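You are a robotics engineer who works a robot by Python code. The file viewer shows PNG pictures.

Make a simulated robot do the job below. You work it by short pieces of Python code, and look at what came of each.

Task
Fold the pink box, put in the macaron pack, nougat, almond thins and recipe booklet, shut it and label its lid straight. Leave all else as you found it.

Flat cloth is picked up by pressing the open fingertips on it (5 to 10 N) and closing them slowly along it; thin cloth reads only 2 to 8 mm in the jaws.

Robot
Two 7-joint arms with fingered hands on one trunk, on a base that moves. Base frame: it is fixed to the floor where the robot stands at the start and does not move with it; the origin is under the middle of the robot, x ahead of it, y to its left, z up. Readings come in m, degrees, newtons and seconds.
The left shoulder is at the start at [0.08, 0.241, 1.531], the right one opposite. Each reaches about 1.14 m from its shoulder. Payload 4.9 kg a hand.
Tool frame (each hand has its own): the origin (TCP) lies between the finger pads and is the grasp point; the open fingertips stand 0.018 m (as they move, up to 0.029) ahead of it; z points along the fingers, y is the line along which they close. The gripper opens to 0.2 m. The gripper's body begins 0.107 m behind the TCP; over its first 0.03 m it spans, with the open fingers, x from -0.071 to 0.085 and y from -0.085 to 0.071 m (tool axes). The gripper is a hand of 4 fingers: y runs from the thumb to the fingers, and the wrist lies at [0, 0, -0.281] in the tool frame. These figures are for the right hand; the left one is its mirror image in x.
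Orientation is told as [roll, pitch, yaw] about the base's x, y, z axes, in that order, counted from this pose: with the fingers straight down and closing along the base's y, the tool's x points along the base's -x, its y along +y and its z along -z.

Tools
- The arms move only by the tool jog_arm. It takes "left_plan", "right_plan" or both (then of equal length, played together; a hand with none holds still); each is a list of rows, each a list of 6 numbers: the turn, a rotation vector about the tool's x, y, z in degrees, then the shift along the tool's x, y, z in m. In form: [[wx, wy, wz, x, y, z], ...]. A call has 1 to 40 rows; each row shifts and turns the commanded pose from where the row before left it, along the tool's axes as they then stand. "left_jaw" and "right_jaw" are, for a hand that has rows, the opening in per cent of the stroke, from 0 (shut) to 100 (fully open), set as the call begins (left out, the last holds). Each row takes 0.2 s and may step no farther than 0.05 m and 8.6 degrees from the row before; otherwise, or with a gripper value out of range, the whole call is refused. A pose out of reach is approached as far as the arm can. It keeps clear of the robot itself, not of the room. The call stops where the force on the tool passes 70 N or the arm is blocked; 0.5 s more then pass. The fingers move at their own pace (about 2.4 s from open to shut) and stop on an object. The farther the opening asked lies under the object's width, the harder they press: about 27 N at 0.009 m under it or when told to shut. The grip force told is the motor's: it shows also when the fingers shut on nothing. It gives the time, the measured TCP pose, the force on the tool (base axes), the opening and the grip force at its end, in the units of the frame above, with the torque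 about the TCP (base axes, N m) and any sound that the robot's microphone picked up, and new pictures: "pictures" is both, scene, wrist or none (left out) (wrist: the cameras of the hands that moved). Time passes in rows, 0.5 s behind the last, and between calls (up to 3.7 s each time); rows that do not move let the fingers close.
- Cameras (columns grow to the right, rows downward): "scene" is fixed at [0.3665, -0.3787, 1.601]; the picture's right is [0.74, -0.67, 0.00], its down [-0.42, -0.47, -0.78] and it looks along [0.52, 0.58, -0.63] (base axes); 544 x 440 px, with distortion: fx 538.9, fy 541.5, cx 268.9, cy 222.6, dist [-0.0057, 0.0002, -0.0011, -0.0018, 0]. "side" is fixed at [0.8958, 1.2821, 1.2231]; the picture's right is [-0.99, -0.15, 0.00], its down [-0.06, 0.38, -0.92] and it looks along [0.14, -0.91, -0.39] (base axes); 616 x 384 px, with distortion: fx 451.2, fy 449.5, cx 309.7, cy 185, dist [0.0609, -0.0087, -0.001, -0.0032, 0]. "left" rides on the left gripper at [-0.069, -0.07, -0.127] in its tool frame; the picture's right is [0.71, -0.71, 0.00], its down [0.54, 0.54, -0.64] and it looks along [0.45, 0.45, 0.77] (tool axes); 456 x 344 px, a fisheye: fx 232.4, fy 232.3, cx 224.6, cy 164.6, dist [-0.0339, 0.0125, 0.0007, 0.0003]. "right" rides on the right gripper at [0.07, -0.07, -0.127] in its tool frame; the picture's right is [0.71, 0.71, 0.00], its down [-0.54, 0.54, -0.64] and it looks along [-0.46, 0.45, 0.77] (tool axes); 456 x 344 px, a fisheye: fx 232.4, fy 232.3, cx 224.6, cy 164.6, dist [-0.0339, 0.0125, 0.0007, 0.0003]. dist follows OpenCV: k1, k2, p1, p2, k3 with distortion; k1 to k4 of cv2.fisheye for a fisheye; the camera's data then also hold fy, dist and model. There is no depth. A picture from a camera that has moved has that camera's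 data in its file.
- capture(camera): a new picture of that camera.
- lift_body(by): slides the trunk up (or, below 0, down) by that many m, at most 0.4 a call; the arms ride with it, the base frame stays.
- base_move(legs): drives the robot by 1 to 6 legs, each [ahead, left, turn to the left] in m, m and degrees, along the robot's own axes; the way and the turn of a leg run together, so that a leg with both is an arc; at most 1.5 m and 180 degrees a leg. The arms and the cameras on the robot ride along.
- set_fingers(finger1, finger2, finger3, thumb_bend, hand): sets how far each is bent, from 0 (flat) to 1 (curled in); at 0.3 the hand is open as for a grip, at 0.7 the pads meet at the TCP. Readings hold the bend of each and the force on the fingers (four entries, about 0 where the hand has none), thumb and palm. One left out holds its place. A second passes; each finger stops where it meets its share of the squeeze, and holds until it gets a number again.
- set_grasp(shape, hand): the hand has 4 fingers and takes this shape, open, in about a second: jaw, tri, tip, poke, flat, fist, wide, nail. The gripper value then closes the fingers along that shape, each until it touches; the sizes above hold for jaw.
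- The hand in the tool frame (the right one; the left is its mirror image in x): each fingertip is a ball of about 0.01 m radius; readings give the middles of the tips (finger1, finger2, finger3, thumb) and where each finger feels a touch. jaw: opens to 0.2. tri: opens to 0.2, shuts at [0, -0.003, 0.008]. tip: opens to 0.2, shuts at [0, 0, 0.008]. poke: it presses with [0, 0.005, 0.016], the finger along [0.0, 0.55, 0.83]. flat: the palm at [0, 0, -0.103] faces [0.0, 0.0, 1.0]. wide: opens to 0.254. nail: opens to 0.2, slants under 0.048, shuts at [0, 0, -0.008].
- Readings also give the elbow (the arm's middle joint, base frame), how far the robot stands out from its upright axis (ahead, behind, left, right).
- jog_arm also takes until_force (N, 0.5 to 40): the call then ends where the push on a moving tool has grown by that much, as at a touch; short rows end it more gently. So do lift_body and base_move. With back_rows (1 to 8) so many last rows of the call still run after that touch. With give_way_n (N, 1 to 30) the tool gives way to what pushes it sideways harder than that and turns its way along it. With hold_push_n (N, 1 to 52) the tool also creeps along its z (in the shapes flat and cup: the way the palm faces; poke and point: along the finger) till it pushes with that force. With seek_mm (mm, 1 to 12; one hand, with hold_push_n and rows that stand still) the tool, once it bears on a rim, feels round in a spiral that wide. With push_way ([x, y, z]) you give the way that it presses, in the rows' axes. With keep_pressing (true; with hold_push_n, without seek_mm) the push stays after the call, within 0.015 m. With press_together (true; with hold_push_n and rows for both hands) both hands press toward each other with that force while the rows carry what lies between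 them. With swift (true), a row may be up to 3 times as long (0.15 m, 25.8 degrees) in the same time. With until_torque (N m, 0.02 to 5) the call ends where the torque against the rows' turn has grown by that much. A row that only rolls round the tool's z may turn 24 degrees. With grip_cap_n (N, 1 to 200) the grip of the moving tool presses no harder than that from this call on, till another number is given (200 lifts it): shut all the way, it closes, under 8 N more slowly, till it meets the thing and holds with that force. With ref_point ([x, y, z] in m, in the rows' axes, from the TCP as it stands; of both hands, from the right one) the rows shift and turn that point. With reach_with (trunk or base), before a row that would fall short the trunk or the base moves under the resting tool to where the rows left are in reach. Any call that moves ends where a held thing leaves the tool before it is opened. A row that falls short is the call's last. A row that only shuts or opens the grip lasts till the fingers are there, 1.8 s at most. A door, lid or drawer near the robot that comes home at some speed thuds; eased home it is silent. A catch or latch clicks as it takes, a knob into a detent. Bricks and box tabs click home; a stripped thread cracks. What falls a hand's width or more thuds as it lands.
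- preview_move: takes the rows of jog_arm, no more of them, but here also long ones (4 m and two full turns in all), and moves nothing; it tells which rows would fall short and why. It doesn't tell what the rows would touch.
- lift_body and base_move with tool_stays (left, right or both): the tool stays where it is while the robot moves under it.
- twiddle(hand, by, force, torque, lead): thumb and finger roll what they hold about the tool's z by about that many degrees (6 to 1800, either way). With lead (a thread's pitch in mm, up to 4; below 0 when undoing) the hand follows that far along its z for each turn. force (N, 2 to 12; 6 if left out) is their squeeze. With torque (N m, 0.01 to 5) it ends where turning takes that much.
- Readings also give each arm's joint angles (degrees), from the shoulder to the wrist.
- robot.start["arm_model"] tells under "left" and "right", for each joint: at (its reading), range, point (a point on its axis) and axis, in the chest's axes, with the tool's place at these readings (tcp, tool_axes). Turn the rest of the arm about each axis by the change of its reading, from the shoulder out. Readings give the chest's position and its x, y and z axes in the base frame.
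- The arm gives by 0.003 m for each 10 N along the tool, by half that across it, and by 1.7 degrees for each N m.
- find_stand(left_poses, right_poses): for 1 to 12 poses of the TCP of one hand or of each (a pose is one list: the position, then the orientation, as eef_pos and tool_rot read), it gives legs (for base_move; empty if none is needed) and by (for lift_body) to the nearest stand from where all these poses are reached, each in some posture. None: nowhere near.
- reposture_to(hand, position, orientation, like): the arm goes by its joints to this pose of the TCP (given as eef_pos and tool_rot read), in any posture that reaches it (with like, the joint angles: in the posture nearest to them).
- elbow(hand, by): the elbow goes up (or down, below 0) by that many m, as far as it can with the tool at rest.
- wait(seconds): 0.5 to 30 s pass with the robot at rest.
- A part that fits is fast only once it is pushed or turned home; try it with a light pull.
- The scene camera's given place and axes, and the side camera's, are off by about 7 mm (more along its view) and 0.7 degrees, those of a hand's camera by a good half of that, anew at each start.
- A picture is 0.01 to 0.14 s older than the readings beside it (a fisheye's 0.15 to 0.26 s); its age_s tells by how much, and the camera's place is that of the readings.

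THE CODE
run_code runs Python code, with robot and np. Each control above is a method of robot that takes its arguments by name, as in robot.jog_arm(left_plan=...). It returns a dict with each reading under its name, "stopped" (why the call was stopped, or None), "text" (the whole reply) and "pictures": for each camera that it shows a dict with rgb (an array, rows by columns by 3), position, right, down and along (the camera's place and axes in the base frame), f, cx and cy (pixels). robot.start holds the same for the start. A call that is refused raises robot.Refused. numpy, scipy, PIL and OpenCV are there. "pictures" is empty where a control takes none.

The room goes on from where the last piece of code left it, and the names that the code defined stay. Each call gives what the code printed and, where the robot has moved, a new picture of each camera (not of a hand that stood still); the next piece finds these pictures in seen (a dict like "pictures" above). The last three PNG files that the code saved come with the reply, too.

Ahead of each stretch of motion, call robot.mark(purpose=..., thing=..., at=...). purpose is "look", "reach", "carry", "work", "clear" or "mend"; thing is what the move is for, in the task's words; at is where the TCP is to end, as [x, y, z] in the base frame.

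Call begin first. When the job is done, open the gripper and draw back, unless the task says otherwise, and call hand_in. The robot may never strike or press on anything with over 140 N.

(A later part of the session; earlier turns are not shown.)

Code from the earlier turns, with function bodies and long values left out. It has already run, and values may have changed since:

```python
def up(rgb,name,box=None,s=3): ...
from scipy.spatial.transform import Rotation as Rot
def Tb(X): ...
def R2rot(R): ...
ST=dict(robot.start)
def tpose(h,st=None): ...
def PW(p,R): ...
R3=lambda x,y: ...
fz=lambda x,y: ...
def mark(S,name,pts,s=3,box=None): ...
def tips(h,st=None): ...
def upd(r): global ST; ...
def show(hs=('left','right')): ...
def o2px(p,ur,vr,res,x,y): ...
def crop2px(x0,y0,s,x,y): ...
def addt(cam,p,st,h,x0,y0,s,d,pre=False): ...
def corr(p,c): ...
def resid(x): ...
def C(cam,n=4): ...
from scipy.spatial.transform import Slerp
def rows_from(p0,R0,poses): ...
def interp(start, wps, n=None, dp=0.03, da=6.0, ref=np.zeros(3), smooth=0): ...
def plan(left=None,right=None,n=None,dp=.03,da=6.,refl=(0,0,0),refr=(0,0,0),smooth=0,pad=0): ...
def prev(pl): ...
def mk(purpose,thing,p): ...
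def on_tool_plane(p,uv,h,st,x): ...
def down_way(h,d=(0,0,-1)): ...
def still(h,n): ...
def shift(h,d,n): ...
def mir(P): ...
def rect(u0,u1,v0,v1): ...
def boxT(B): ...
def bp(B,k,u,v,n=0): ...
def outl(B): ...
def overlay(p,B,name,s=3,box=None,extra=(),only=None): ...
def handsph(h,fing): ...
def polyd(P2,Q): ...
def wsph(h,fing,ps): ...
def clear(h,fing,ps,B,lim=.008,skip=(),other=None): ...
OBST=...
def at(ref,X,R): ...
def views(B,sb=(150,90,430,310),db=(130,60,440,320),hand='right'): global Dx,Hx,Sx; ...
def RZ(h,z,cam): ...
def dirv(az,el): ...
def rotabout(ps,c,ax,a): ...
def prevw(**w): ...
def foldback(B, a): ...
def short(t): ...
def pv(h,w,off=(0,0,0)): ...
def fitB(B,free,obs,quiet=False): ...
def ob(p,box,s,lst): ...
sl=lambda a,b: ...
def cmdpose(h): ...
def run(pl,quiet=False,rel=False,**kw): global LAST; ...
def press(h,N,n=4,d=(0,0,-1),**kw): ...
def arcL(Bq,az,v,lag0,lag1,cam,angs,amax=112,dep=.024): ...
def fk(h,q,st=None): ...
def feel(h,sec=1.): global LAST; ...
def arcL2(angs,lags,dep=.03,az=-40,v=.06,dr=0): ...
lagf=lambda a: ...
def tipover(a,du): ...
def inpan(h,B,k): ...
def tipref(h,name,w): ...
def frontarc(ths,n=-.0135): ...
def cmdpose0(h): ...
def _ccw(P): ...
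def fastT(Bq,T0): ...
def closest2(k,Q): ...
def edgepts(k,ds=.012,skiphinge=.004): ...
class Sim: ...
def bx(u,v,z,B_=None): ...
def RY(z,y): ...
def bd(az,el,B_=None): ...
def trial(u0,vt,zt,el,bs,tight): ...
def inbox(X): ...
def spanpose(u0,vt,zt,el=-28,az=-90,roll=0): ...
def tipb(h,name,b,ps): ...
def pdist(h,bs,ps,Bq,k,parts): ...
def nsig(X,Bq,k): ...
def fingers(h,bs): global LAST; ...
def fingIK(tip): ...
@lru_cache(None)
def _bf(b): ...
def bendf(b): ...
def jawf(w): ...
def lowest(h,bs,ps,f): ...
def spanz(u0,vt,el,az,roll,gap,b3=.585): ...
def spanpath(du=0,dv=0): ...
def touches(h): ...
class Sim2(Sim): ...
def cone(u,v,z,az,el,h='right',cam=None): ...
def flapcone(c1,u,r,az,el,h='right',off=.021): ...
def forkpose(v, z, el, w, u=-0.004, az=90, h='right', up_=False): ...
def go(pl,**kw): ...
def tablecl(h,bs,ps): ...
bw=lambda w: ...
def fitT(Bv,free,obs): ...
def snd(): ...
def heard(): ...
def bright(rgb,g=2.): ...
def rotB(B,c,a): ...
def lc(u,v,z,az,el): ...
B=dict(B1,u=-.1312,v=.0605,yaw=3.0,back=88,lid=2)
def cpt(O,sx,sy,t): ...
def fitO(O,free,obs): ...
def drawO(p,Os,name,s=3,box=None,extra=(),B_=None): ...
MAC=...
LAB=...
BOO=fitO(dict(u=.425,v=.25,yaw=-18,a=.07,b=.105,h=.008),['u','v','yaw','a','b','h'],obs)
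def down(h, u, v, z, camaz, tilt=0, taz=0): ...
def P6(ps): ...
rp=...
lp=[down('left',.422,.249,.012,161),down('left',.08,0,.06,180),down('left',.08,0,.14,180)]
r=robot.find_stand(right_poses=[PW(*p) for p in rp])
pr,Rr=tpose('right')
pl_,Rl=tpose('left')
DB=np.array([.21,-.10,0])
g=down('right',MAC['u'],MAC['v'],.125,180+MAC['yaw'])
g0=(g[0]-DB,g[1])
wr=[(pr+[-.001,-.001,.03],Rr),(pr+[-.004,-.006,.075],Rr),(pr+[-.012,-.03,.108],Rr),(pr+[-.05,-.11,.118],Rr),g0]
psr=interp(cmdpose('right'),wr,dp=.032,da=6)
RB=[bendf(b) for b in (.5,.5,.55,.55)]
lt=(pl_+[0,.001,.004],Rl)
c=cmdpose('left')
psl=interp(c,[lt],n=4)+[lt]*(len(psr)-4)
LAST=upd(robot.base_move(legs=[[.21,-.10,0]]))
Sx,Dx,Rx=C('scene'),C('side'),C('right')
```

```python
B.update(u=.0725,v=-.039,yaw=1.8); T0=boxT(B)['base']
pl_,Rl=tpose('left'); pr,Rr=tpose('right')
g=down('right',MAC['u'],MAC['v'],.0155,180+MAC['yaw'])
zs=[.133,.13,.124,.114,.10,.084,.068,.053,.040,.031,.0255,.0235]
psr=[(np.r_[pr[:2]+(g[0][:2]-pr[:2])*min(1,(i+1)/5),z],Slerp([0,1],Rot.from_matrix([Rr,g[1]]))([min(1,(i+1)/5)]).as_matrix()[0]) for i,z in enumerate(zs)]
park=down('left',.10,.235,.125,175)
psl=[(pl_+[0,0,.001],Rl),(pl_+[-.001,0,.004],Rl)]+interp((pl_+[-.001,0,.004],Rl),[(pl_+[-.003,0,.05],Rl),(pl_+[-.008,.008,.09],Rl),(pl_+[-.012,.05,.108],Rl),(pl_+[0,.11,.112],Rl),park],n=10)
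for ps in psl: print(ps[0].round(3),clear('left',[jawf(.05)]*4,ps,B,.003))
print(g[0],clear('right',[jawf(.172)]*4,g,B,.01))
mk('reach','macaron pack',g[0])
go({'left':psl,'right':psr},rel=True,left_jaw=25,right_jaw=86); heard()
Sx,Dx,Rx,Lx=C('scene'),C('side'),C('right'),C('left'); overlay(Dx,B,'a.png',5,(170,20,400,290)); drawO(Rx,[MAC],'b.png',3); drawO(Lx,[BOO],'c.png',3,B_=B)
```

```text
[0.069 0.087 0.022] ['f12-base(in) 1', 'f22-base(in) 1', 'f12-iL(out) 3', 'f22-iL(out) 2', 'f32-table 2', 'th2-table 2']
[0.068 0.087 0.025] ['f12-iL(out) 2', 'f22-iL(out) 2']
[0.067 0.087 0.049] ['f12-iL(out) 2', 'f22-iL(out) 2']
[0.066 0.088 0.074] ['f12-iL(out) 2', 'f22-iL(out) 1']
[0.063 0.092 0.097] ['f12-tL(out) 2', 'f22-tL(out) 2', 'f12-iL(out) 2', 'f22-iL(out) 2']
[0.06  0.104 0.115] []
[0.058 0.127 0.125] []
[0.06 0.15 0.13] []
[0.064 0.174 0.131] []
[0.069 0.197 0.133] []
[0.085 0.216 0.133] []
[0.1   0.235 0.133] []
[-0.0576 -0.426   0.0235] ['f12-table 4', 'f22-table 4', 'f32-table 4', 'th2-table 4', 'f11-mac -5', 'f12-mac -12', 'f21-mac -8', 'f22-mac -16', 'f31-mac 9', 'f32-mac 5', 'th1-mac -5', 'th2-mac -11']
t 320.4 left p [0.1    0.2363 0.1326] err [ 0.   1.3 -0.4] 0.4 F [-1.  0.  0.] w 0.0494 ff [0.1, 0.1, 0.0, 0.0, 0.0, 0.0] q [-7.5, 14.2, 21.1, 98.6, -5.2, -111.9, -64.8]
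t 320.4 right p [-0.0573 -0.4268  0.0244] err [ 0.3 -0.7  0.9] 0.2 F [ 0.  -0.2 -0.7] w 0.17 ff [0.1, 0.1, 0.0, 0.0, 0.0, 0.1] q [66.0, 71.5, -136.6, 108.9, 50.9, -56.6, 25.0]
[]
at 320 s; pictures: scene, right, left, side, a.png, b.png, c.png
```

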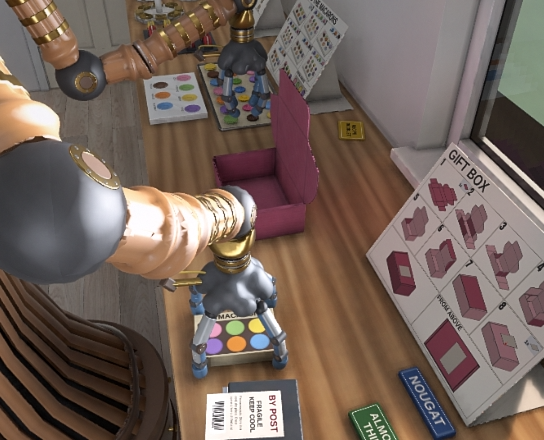

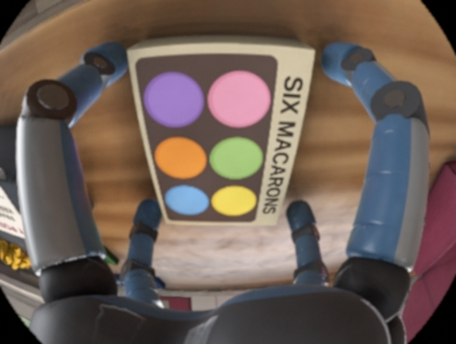

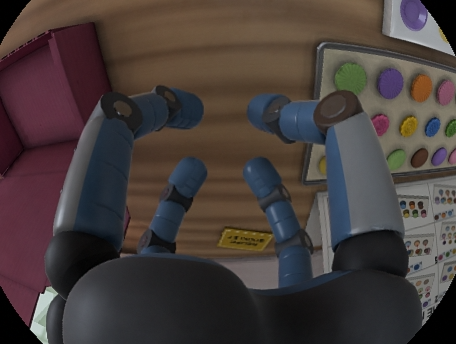

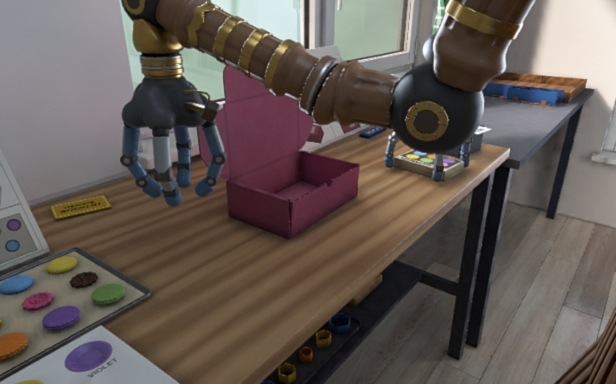

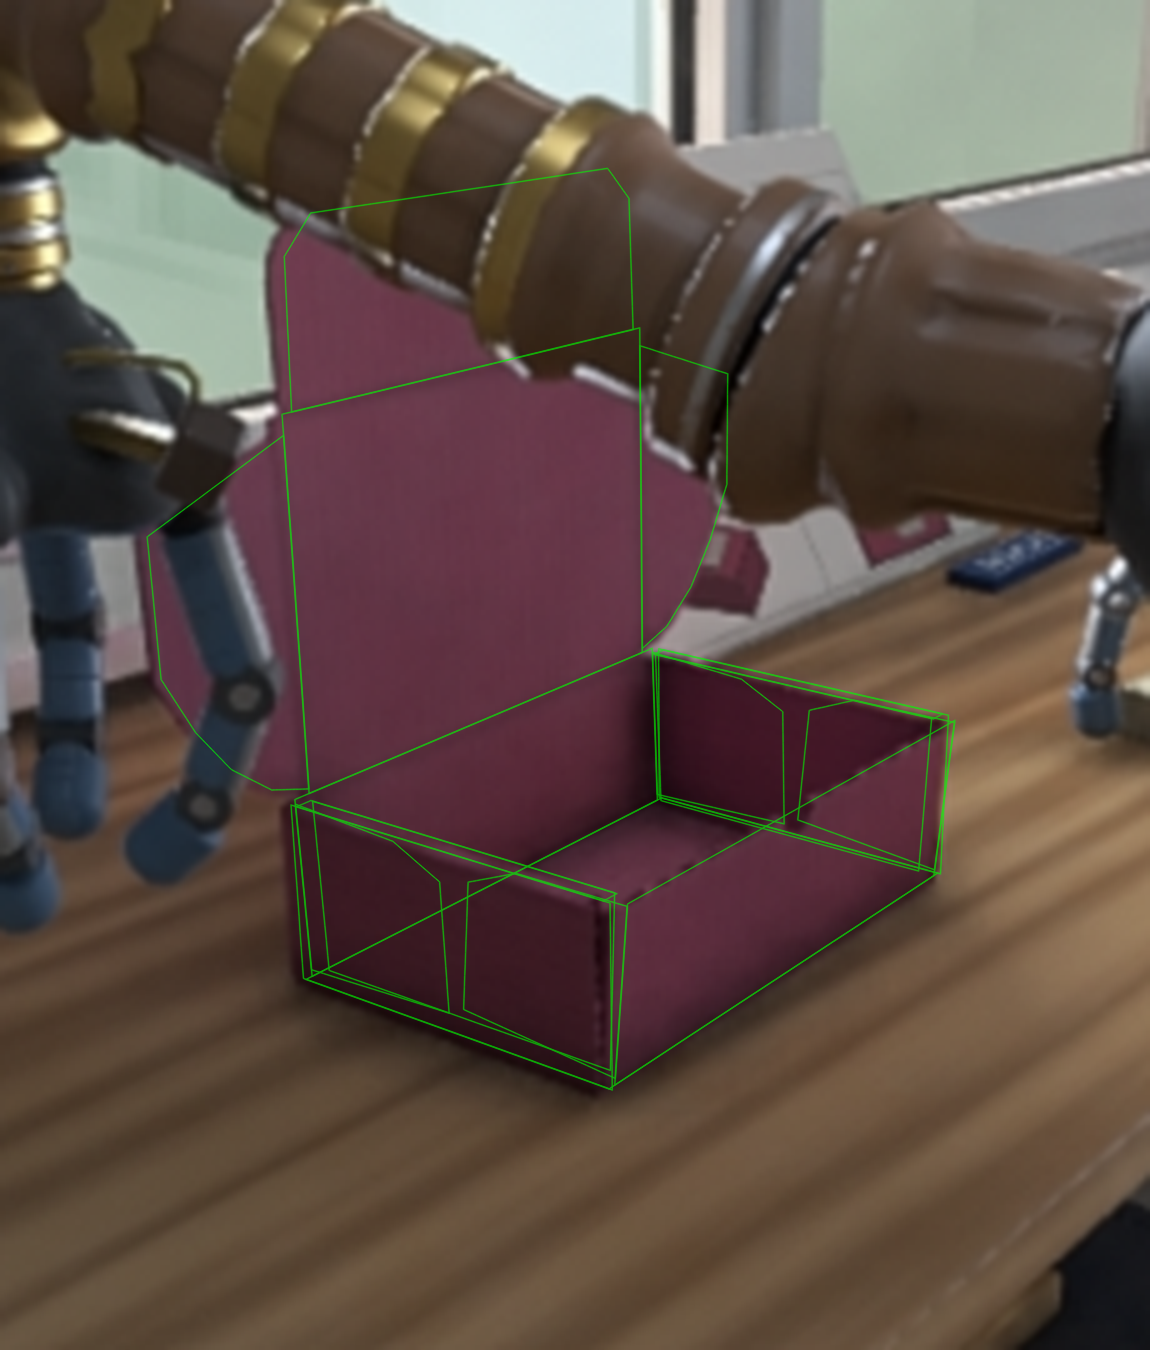

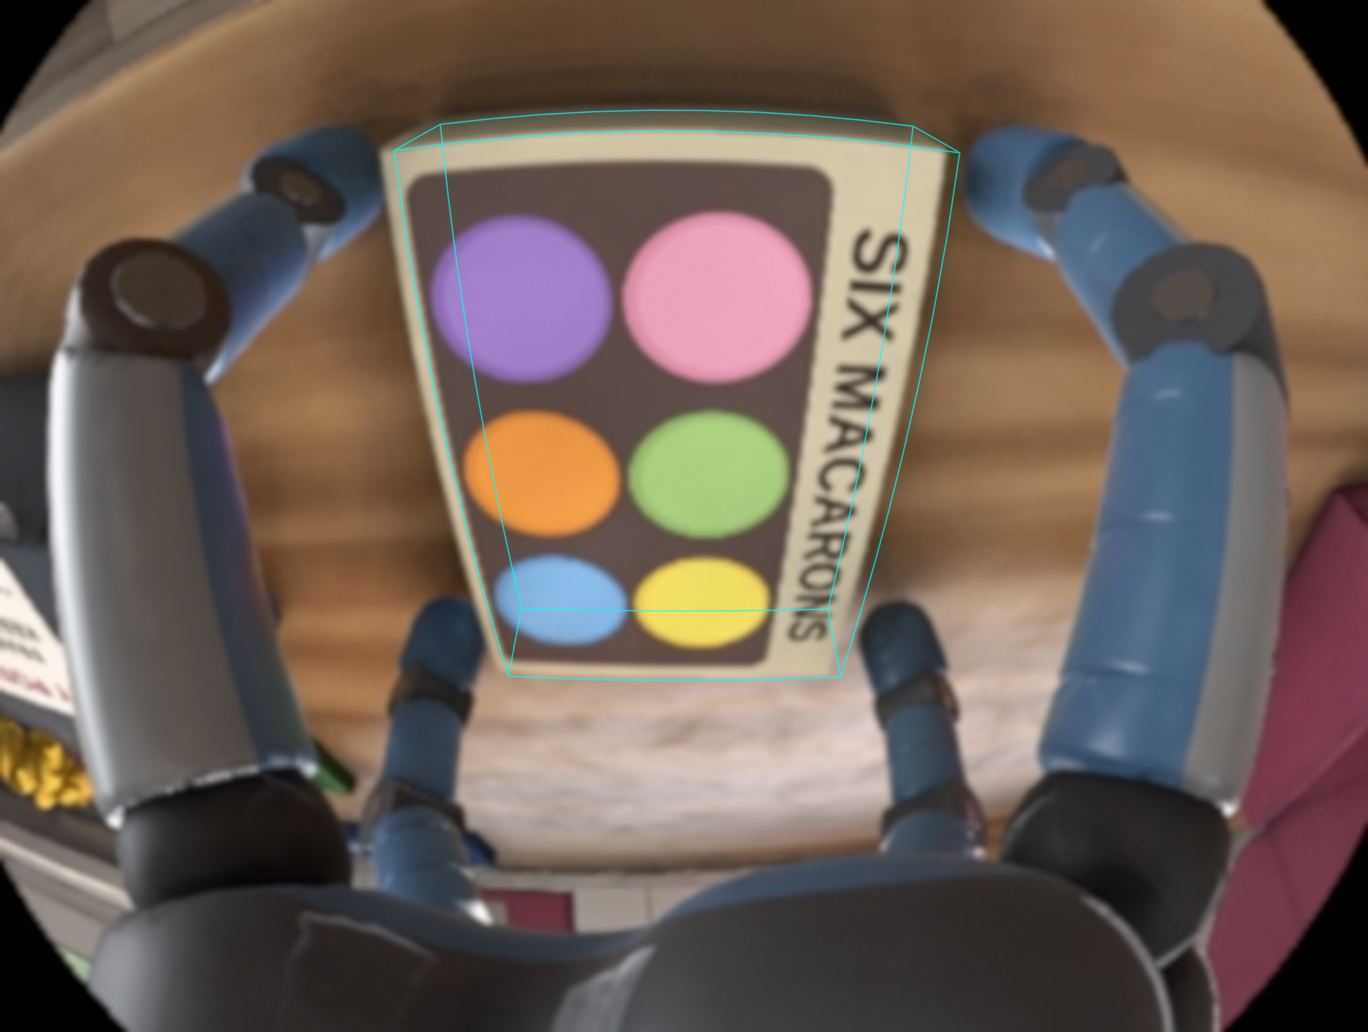

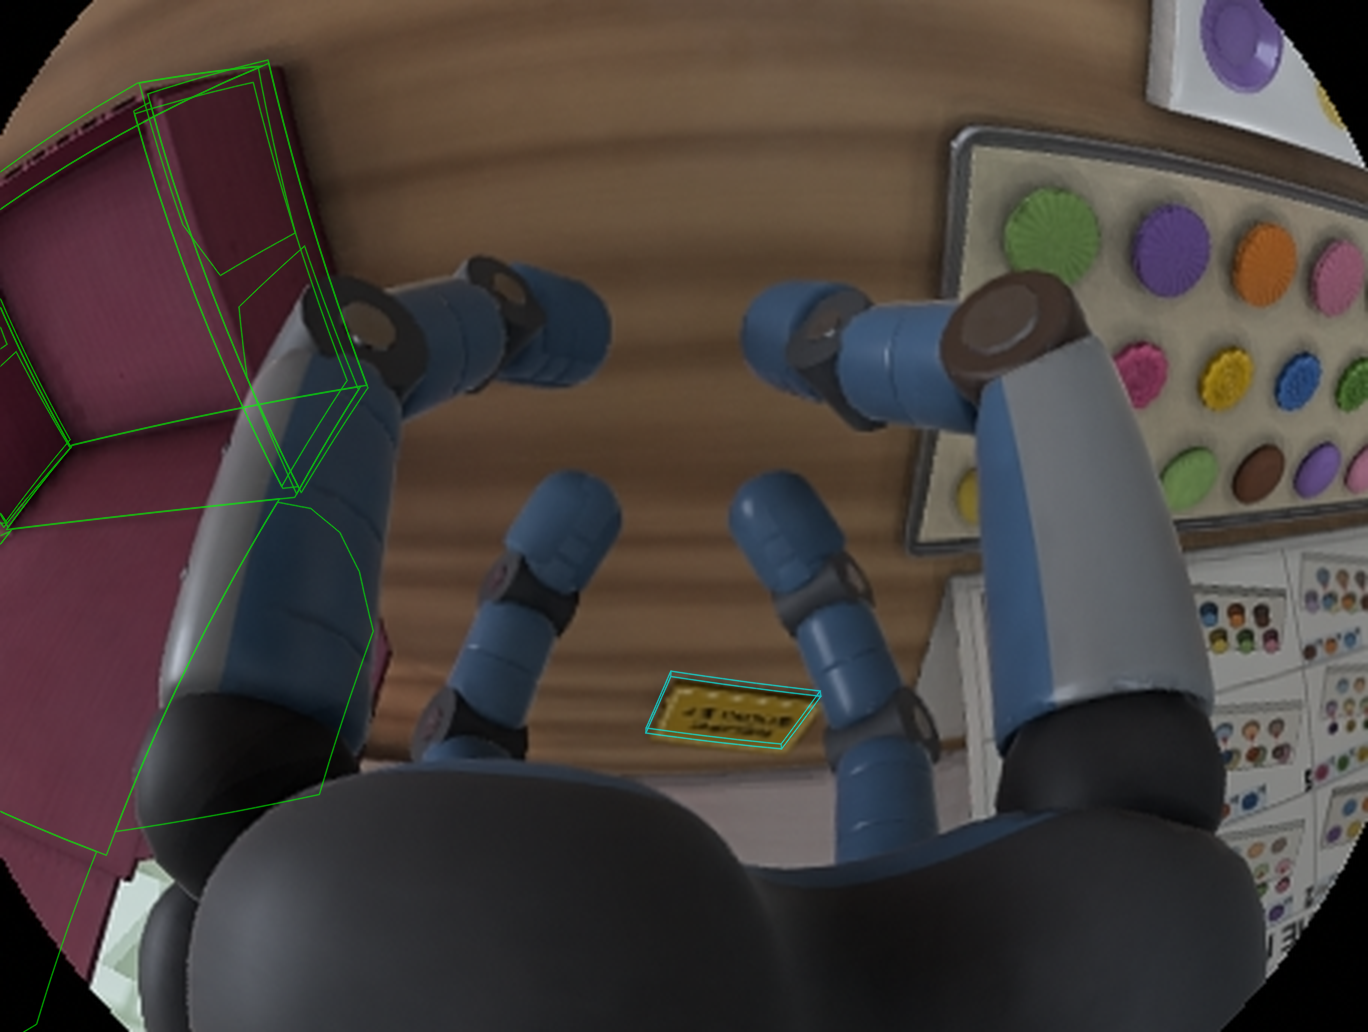

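```python
OBST.pop('mac')
F0=np.array(ST['right_force'])
go(shift('right',[0,-.0015,-.001],5),rel=True,right_jaw=60,grip_cap_n=14); heard(); print(ST['right_bend'],ST['right_finger_force'],ST['right_fingertips'])
Sx,Dx,Rx=C('scene'),C('side'),C('right')
up(Sx['rgb'],'a.png',(200,55,335,250),7); up(Dx['rgb'],'b.png',(215,135,370,245),9); drawO(Rx,[MAC],'c.png',3)
```

```text
t 322.3 right p [-0.0569 -0.4278  0.0222] err [ 0.4  0.4 -1.2] 0.0 F [-0.6  1.1  0.4] w 0.1369 ff [10.1, 10.3, 10.3, 0.0, 9.7, 0.1] q [66.1, 71.4, -136.7, 108.7, 51.0, -56.5, 24.9]
[]
[0.44, 0.44, 0.42, 0.42] 14.1 [[0.0742, 0.0029, 0.0074], [0.0029, 0.0737, 0.0079], [-0.0788, -0.0034, 0.0075], [0.0, -0.082, 0.0086]]
at 322 s; pictures: scene, right, side, a.png, b.png, c.png
```

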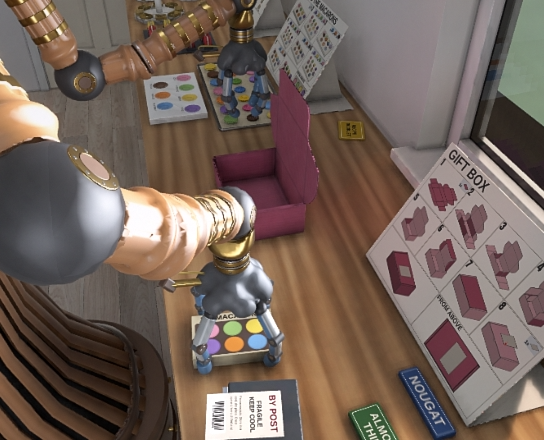

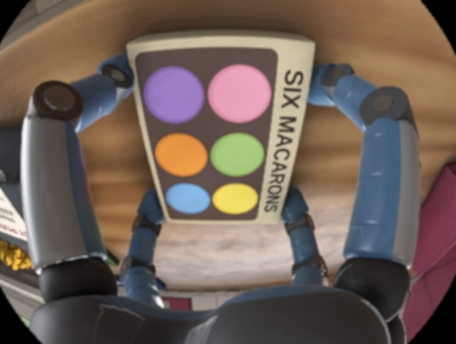

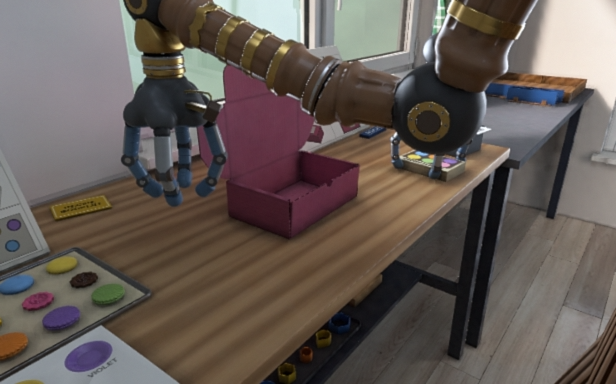

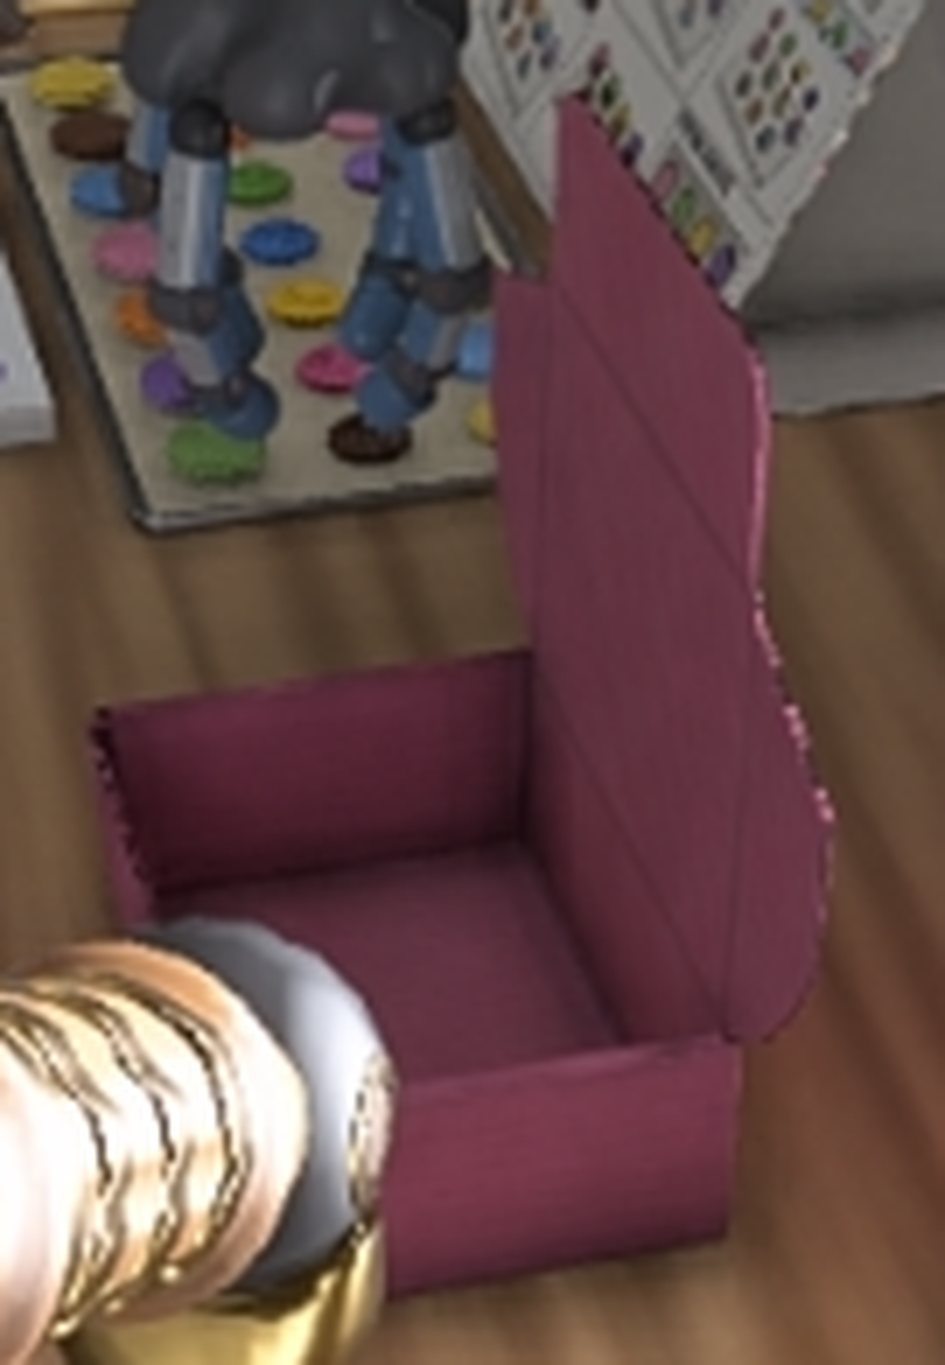

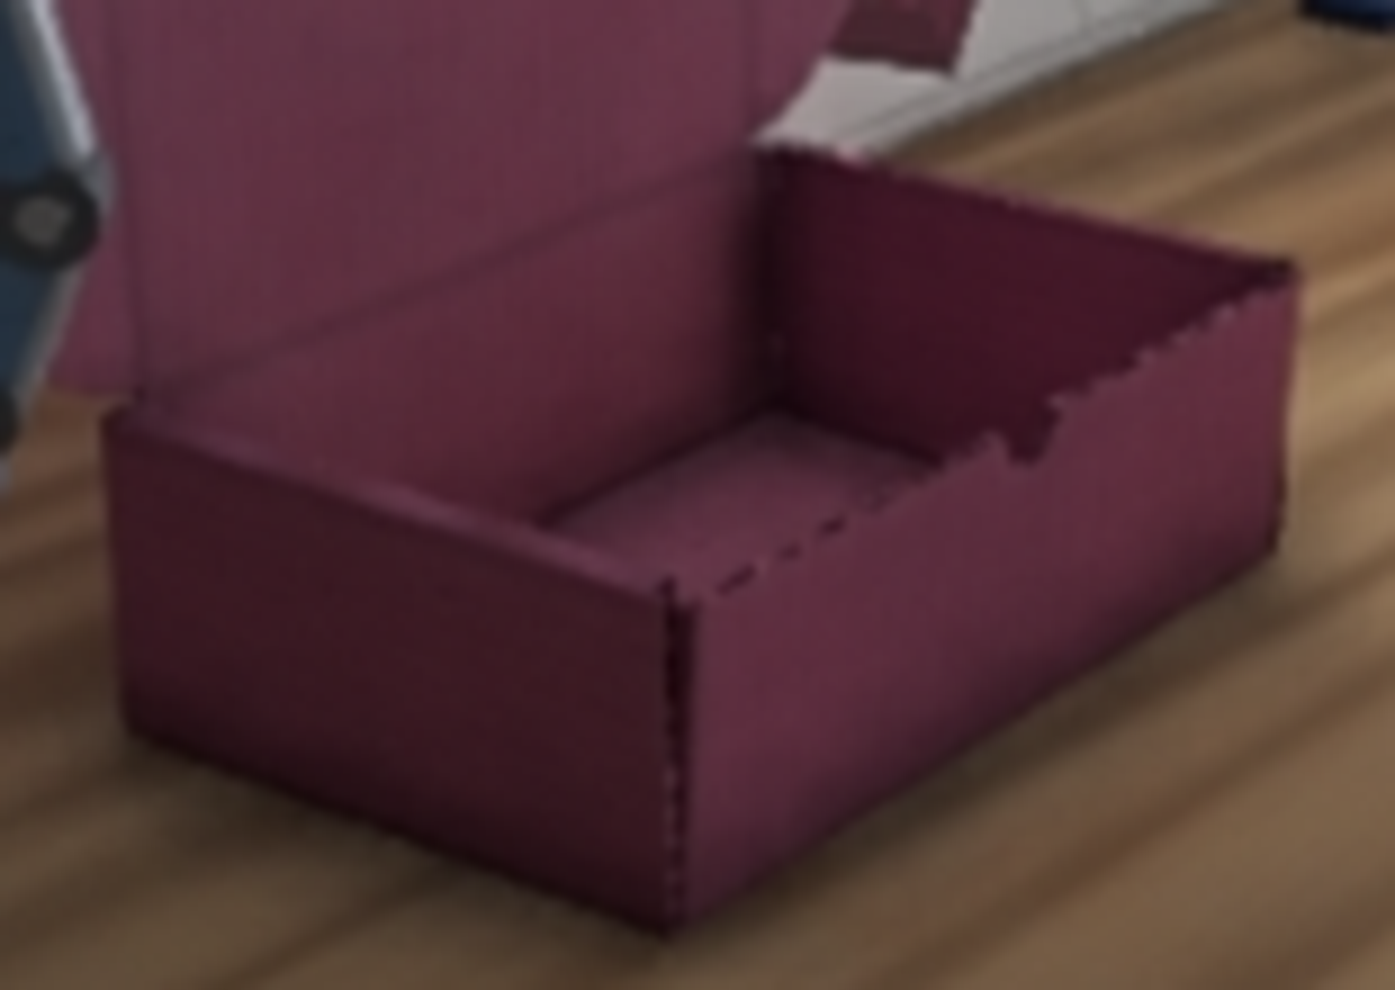

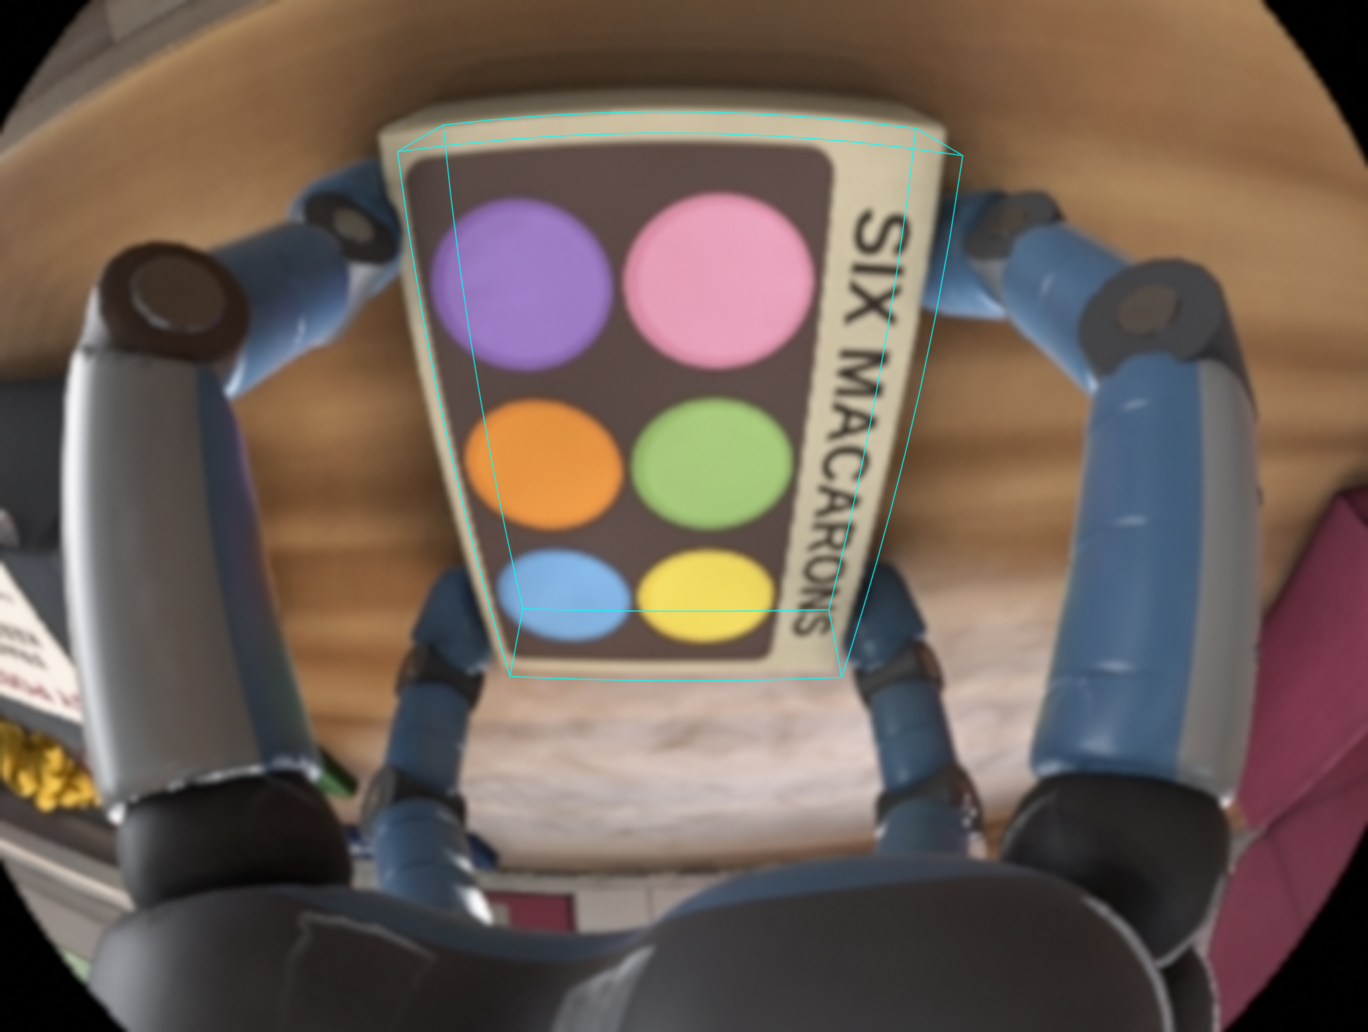

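```python
Lx=C('left')
obs=ob(Sx,(200,55),7,[((725,1238),('base',.0795,-.1245,0)),((742,1046),('oR',.08,-.201,0)),((92,712),('front',-.156,.12,0)),((527,843),('base',.0775,.1145,.001)),((833,812),('wR',.279,-.182,0)),((497,270),('wL',.279,.182,0)),((752,585),('lid',.311,-.112,0)),((553,285),('lid',.311,.112,0))])
obs+=ob(Dx,(215,135),9,[((125,735),('base',.0795,.1245,-.001)),((672,938),('base',-.0795,.1245,-.001)),((1278,545),('base',-.0795,-.1235,-.001)),((1302,272),('front',-.156,-.12,0)),((695,603),('front',-.156,.12,0)),((102,418),('oL',.08,.201,0)),((778,408),('base',.0775,-.1145,.001))])
B=fitB(B,['u','v','yaw','front','back','lid'],obs); T0=boxT(B)['base']
overlay(Lx,B,'a.png',4,(0,0,200,344))
pr,Rr=tpose('right'); cz=B['yaw']+90
tgt=lambda z:down('right',*bx(-.0005,0,0)[:2],z,cz)
w=[(pr+[0,0,.03],Rr),down('right',-.05,-.40,.095,165),down('right',-.015,-.27,.125,130),down('right',.03,-.14,.125,102),down('right',*bx(-.012,-.025,0)[:2],.118,cz+1),tgt(.106)]
ps=interp(tpose('right'),w,dp=.03,da=7,smooth=1)
def packpts(p,R):
    Rl=Rr.T@np.array([[np.cos(np.radians(-7)),-np.sin(np.radians(-7)),0],[np.sin(np.radians(-7)),np.cos(np.radians(-7)),0],[0,0,1]])
    return np.array([p+R@Rl@np.array([sx*.075,sy*.05,-.022]) for sx in(-1,1) for sy in(-1,1)])
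for p in ps: c=inbox(packpts(*p)); print(p[0].round(3),'pack umax %.3f vmax %.3f z %.3f'%(c[:,0].max(),c[:,1].max(),c[:,2].min()),clear('right',[bendf(.42)]*4,p,B,.008,other=('left',[jawf(.05)]*4,tpose('left'))))
print(prev({'right':ps}))
```

```text
{'u': 0.0721, 'v': -0.0345, 'yaw': 1.1, 'front': 86.5, 'back': 84.2, 'lid': 6.7} px [0.3 0.9 0.9 0.8 1.7 0.9 2.5 2.7 0.1 0.3 0.6 0.6 0.7 0.1 1.5]
[-0.056 -0.425  0.05 ] pack umax -0.054 vmax -0.327 z 0.028 []
[-0.054 -0.414  0.076] pack umax -0.049 vmax -0.313 z 0.054 []
[-0.049 -0.398  0.097] pack umax -0.043 vmax -0.292 z 0.075 []
[-0.044 -0.376  0.108] pack umax -0.034 vmax -0.264 z 0.086 []
[-0.037 -0.351  0.114] pack umax -0.025 vmax -0.234 z 0.092 []
[-0.03  -0.326  0.12 ] pack umax -0.018 vmax -0.205 z 0.098 []
[-0.023 -0.301  0.126] pack umax -0.012 vmax -0.177 z 0.104 []
[-0.016 -0.275  0.131] pack umax -0.006 vmax -0.150 z 0.108 []
[-0.008 -0.249  0.133] pack umax -0.000 vmax -0.123 z 0.111 []
[ 0.002 -0.222  0.133] pack umax 0.006 vmax -0.096 z 0.111 []
[ 0.011 -0.194  0.133] pack umax 0.011 vmax -0.070 z 0.111 []
[ 0.021 -0.167  0.133] pack umax 0.015 vmax -0.045 z 0.111 []
[ 0.03  -0.14   0.132] pack umax 0.019 vmax -0.021 z 0.110 []
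[ 0.04  -0.113  0.131] pack umax 0.026 vmax 0.003 z 0.108 []
[ 0.051 -0.086  0.128] pack umax 0.033 vmax 0.027 z 0.106 []
[ 0.061 -0.059  0.123] pack umax 0.039 vmax 0.051 z 0.101 []
[ 0.072 -0.035  0.114] pack umax 0.050 vmax 0.075 z 0.092 ['f10-lid(in) 7', 'f11-lid(in) 7', 'f20-lid(in) 7', 'f21-lid(in) 7']
every row is in reach
right fingertips at the last pose, as now bent (base frame): [[1.121, 0.428, 0.905], [1.074, 0.339, 0.905], [0.973, 0.389, 0.905], [1.025, 0.488, 0.904]]
at 322 s; pictures: scene, side, a.png
```

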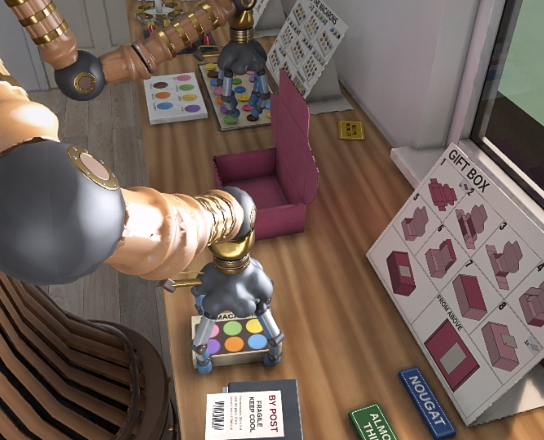

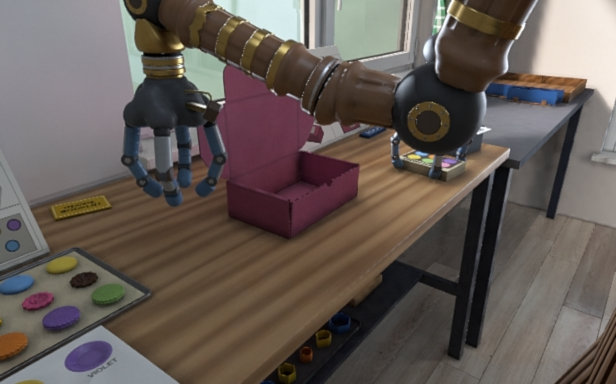

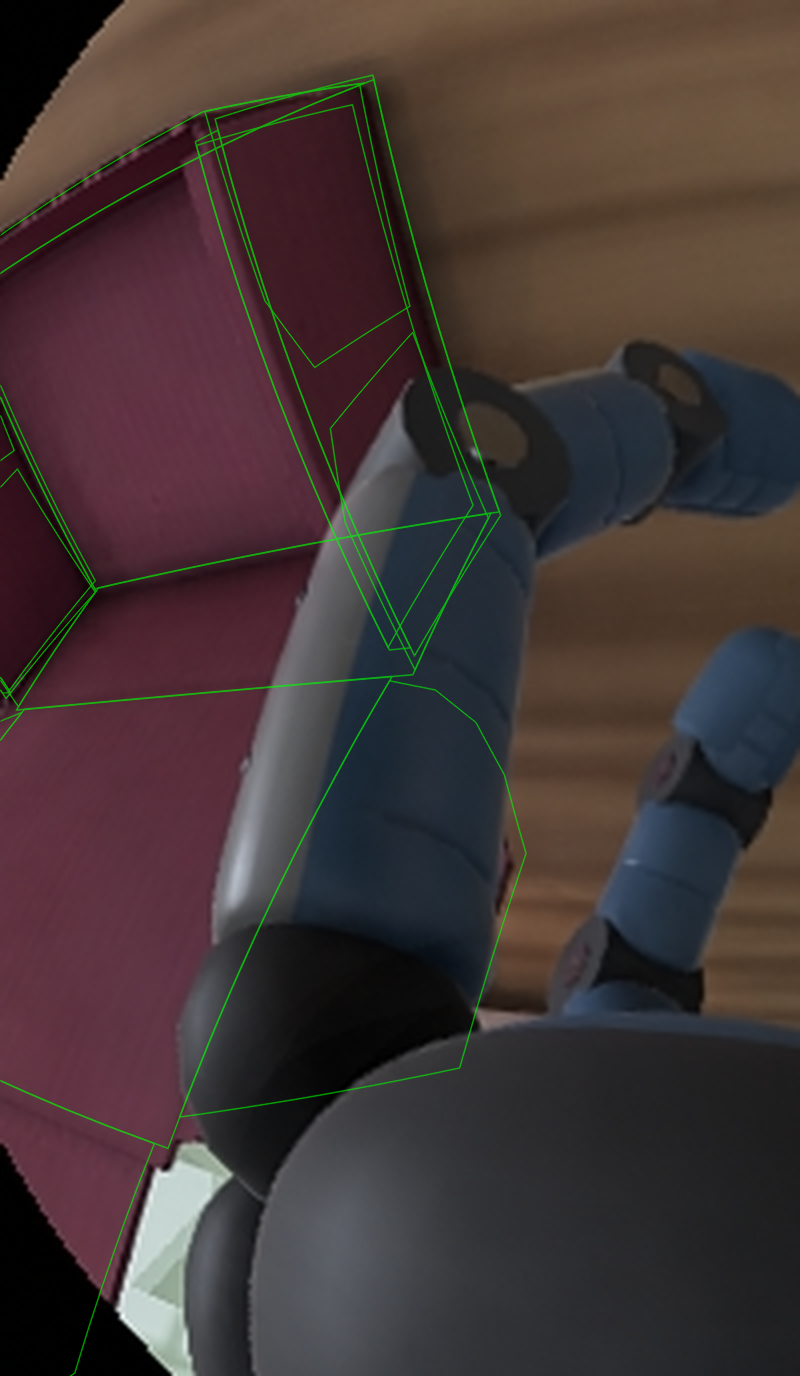

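```python
B.update(v=-.036,back=85.5,lid=5); T0=boxT(B)['base']
mk('carry','macaron pack',tgt(.016)[0])
go({'right':ps+[ps[-1]]*3},rel=True); heard(); print([l for l in LAST['text'].split('\n') if 'force' in l],ST['right_fingertips'])
Sx,Dx,Rx=C('scene'),C('side'),C('right'); overlay(Dx,B,'a.png',5,(170,20,400,290)); overlay(Rx,B,'c.png',3)
```

```text
t 326.9 right p [ 0.0722 -0.0352  0.1115] err [ 0.6 -0.7 -2.5] 0.2 F [-0.2  0.2 -1.6] w 0.1368 ff [13.4, 14.2, 14.7, 0.0, 12.8, 0.0] q [19.1, 49.5, -90.8, 88.3, 49.3, -88.4, 114.2]
[]
['left_force: [-0.2, -0.8, 0.0]', 'left_mean force: [0.16, -0.02, 0.19]', 'left_finger_force: 0.1', 'left_finger forces: [0.0, 0.0, 0.0, 0.0, 0.1, 0.0]', 'right_force: [-0.1, 0.3, -1.6]', 'right_mean force: [0.27, 0.06, -1.54]', 'right_finger_force: 14.2', 'right_finger forces: [13.4, 14.2, 14.7, 0.0, 12.8, 0.0]'] [[0.0735, 0.0007, 0.0076], [0.0029, 0.0737, 0.0079], [-0.0793, -0.0021, 0.0089], [0.0, -0.082, 0.0086]]
at 327 s; pictures: scene, right, side, a.png, c.png
```

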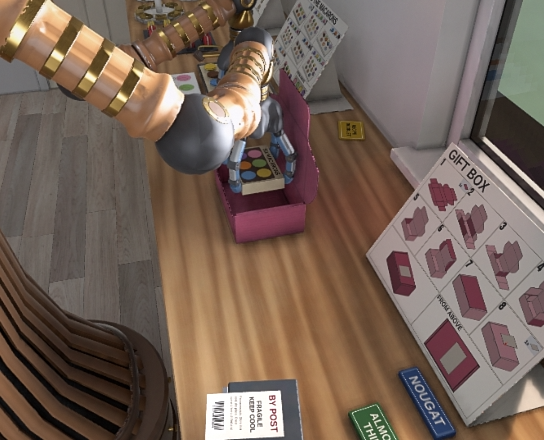

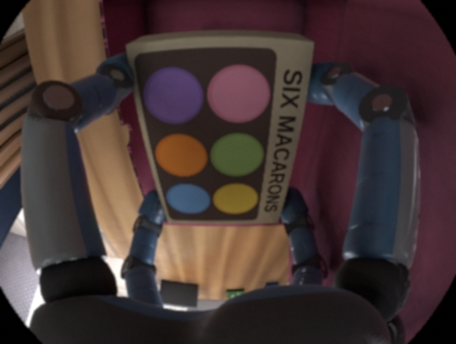

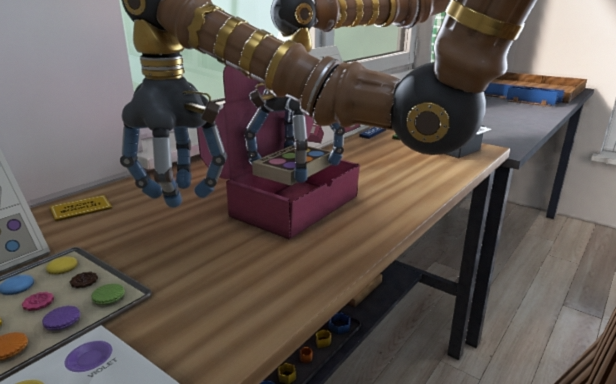

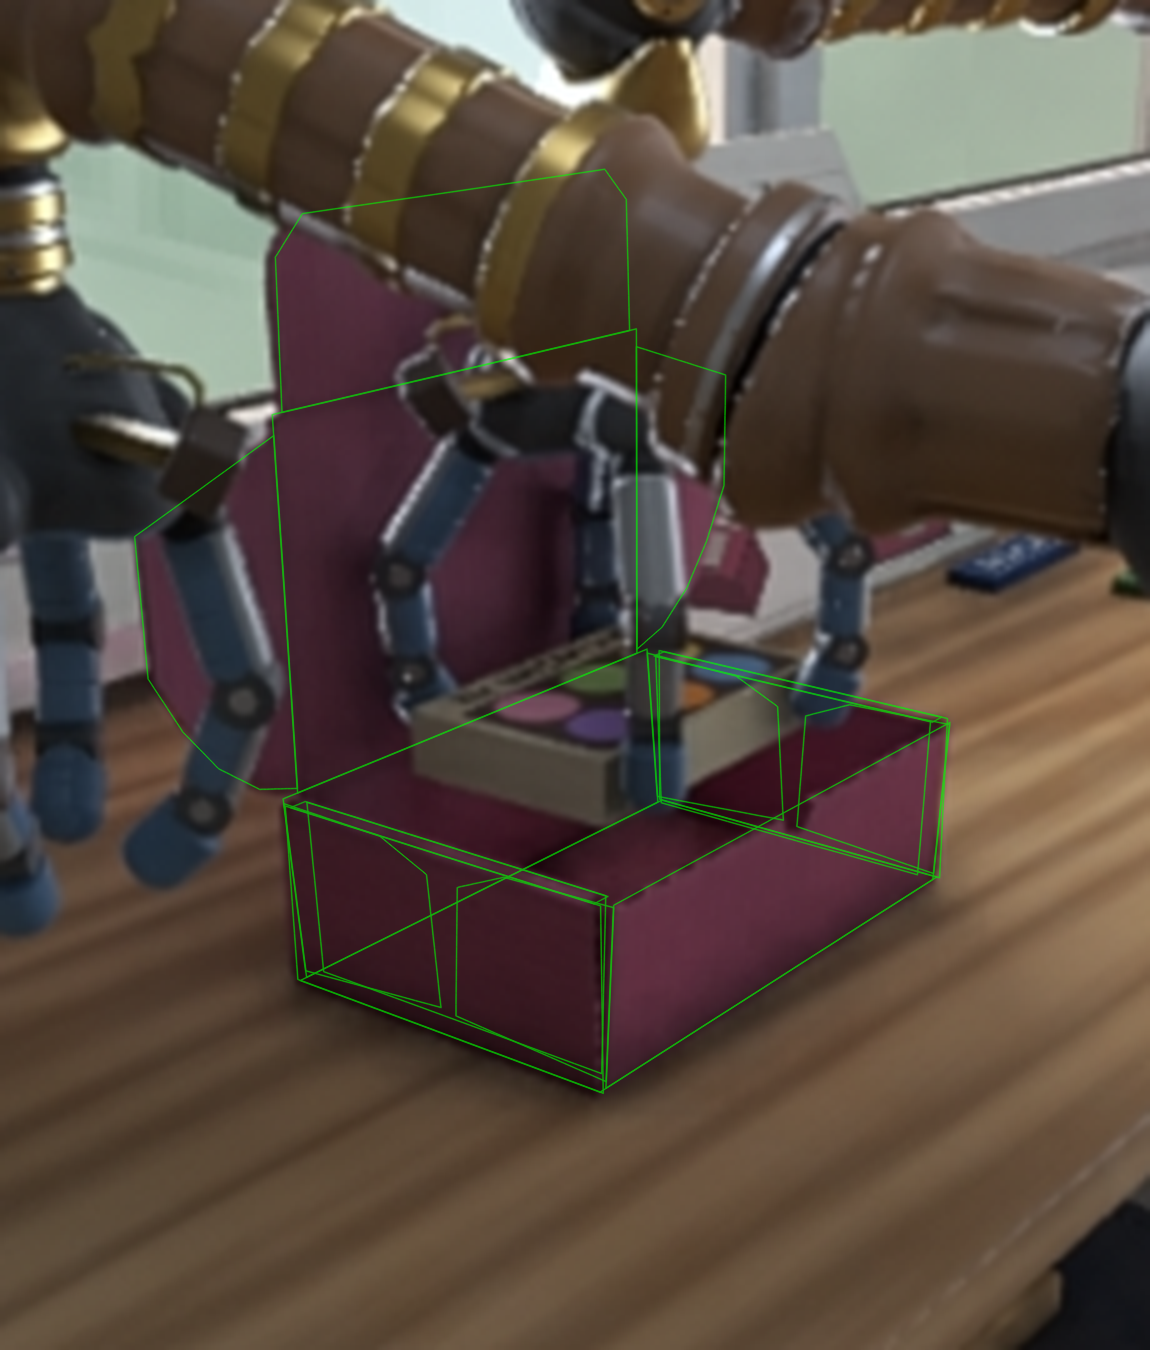

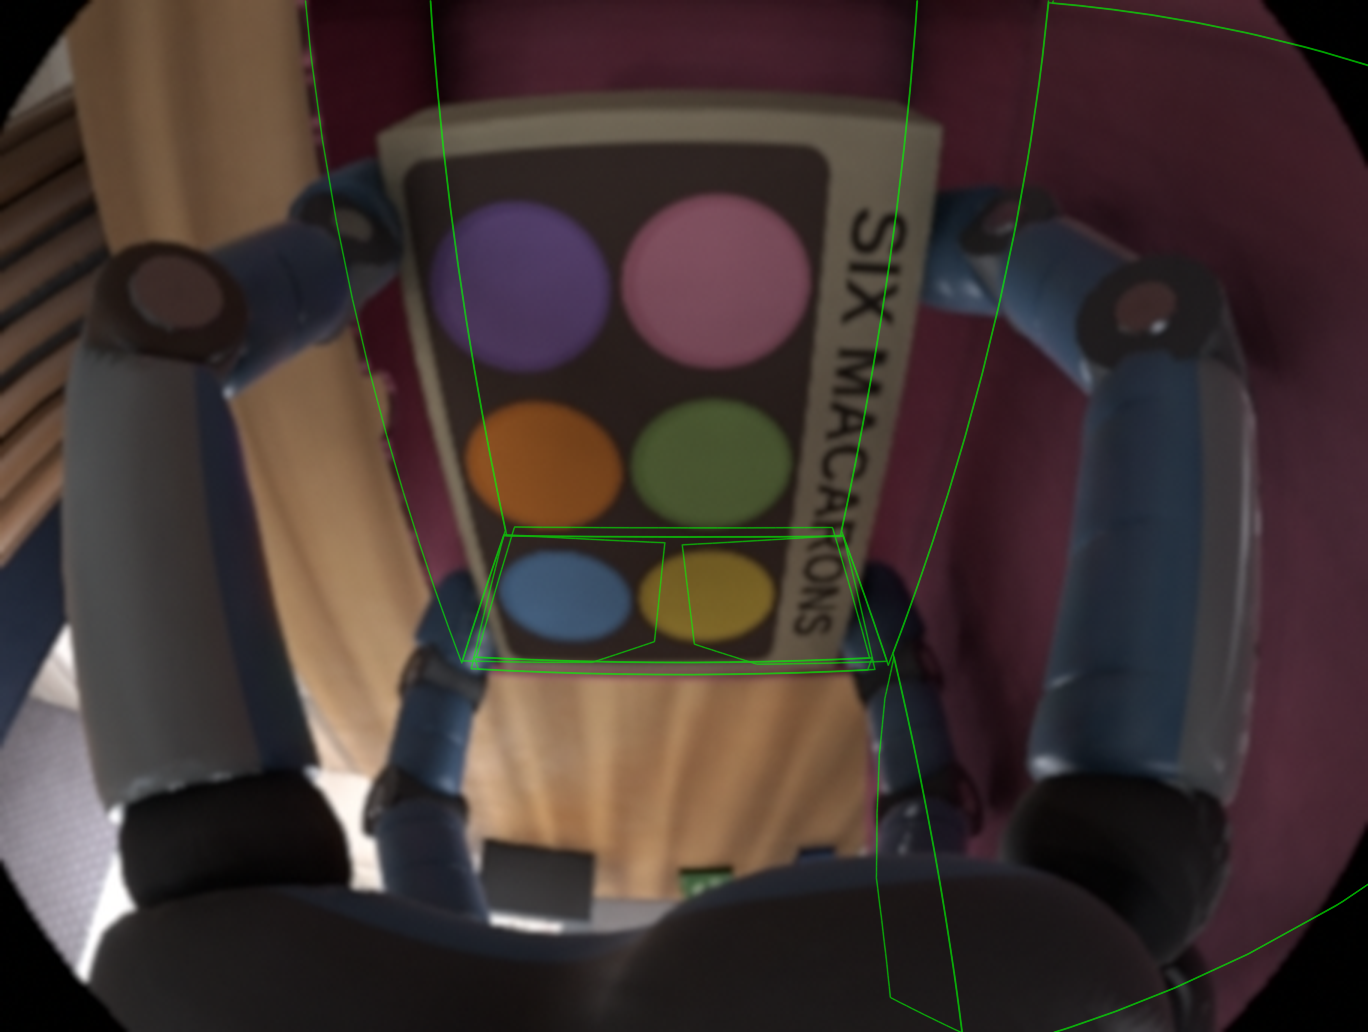

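```python
p,R=tpose('right'); e=np.r_[p[:2]+[-.0005,0],.020]
go({'right':interp((p,R),[(e,R)],n=18)},rel=True,until_force=4); heard(); print(ST['right_fingertips'],ST['right_torque'])
Sx,Dx,Rx=C('scene'),C('side'),C('right'); overlay(Dx,B,'a.png',5,(170,20,400,290)); overlay(Rx,B,'c.png',3)
```

```text
>> ["stopped in row 18 (right hand): the force on the tool changed by as much as was asked; the commanded pose now lies on the row's line, as far along as the tool got"]
t 331.2 right p [ 0.0722 -0.0344  0.0261] err [0.5 0.8 6.1] 0.1 F [-0.8 -0.7  0.3] w 0.1367 ff [13.6, 14.1, 14.9, 0.0, 13.2, 0.1] q [16.8, 45.6, -92.8, 77.8, 46.2, -79.5, 110.5]
[]
[[0.0735, 0.0007, 0.0076], [0.0029, 0.0737, 0.0079], [-0.0793, -0.0021, 0.0089], [0.0, -0.082, 0.0086]] [0.02, -0.08, -0.02]
at 331 s; pictures: scene, right, side, a.png, c.png
```

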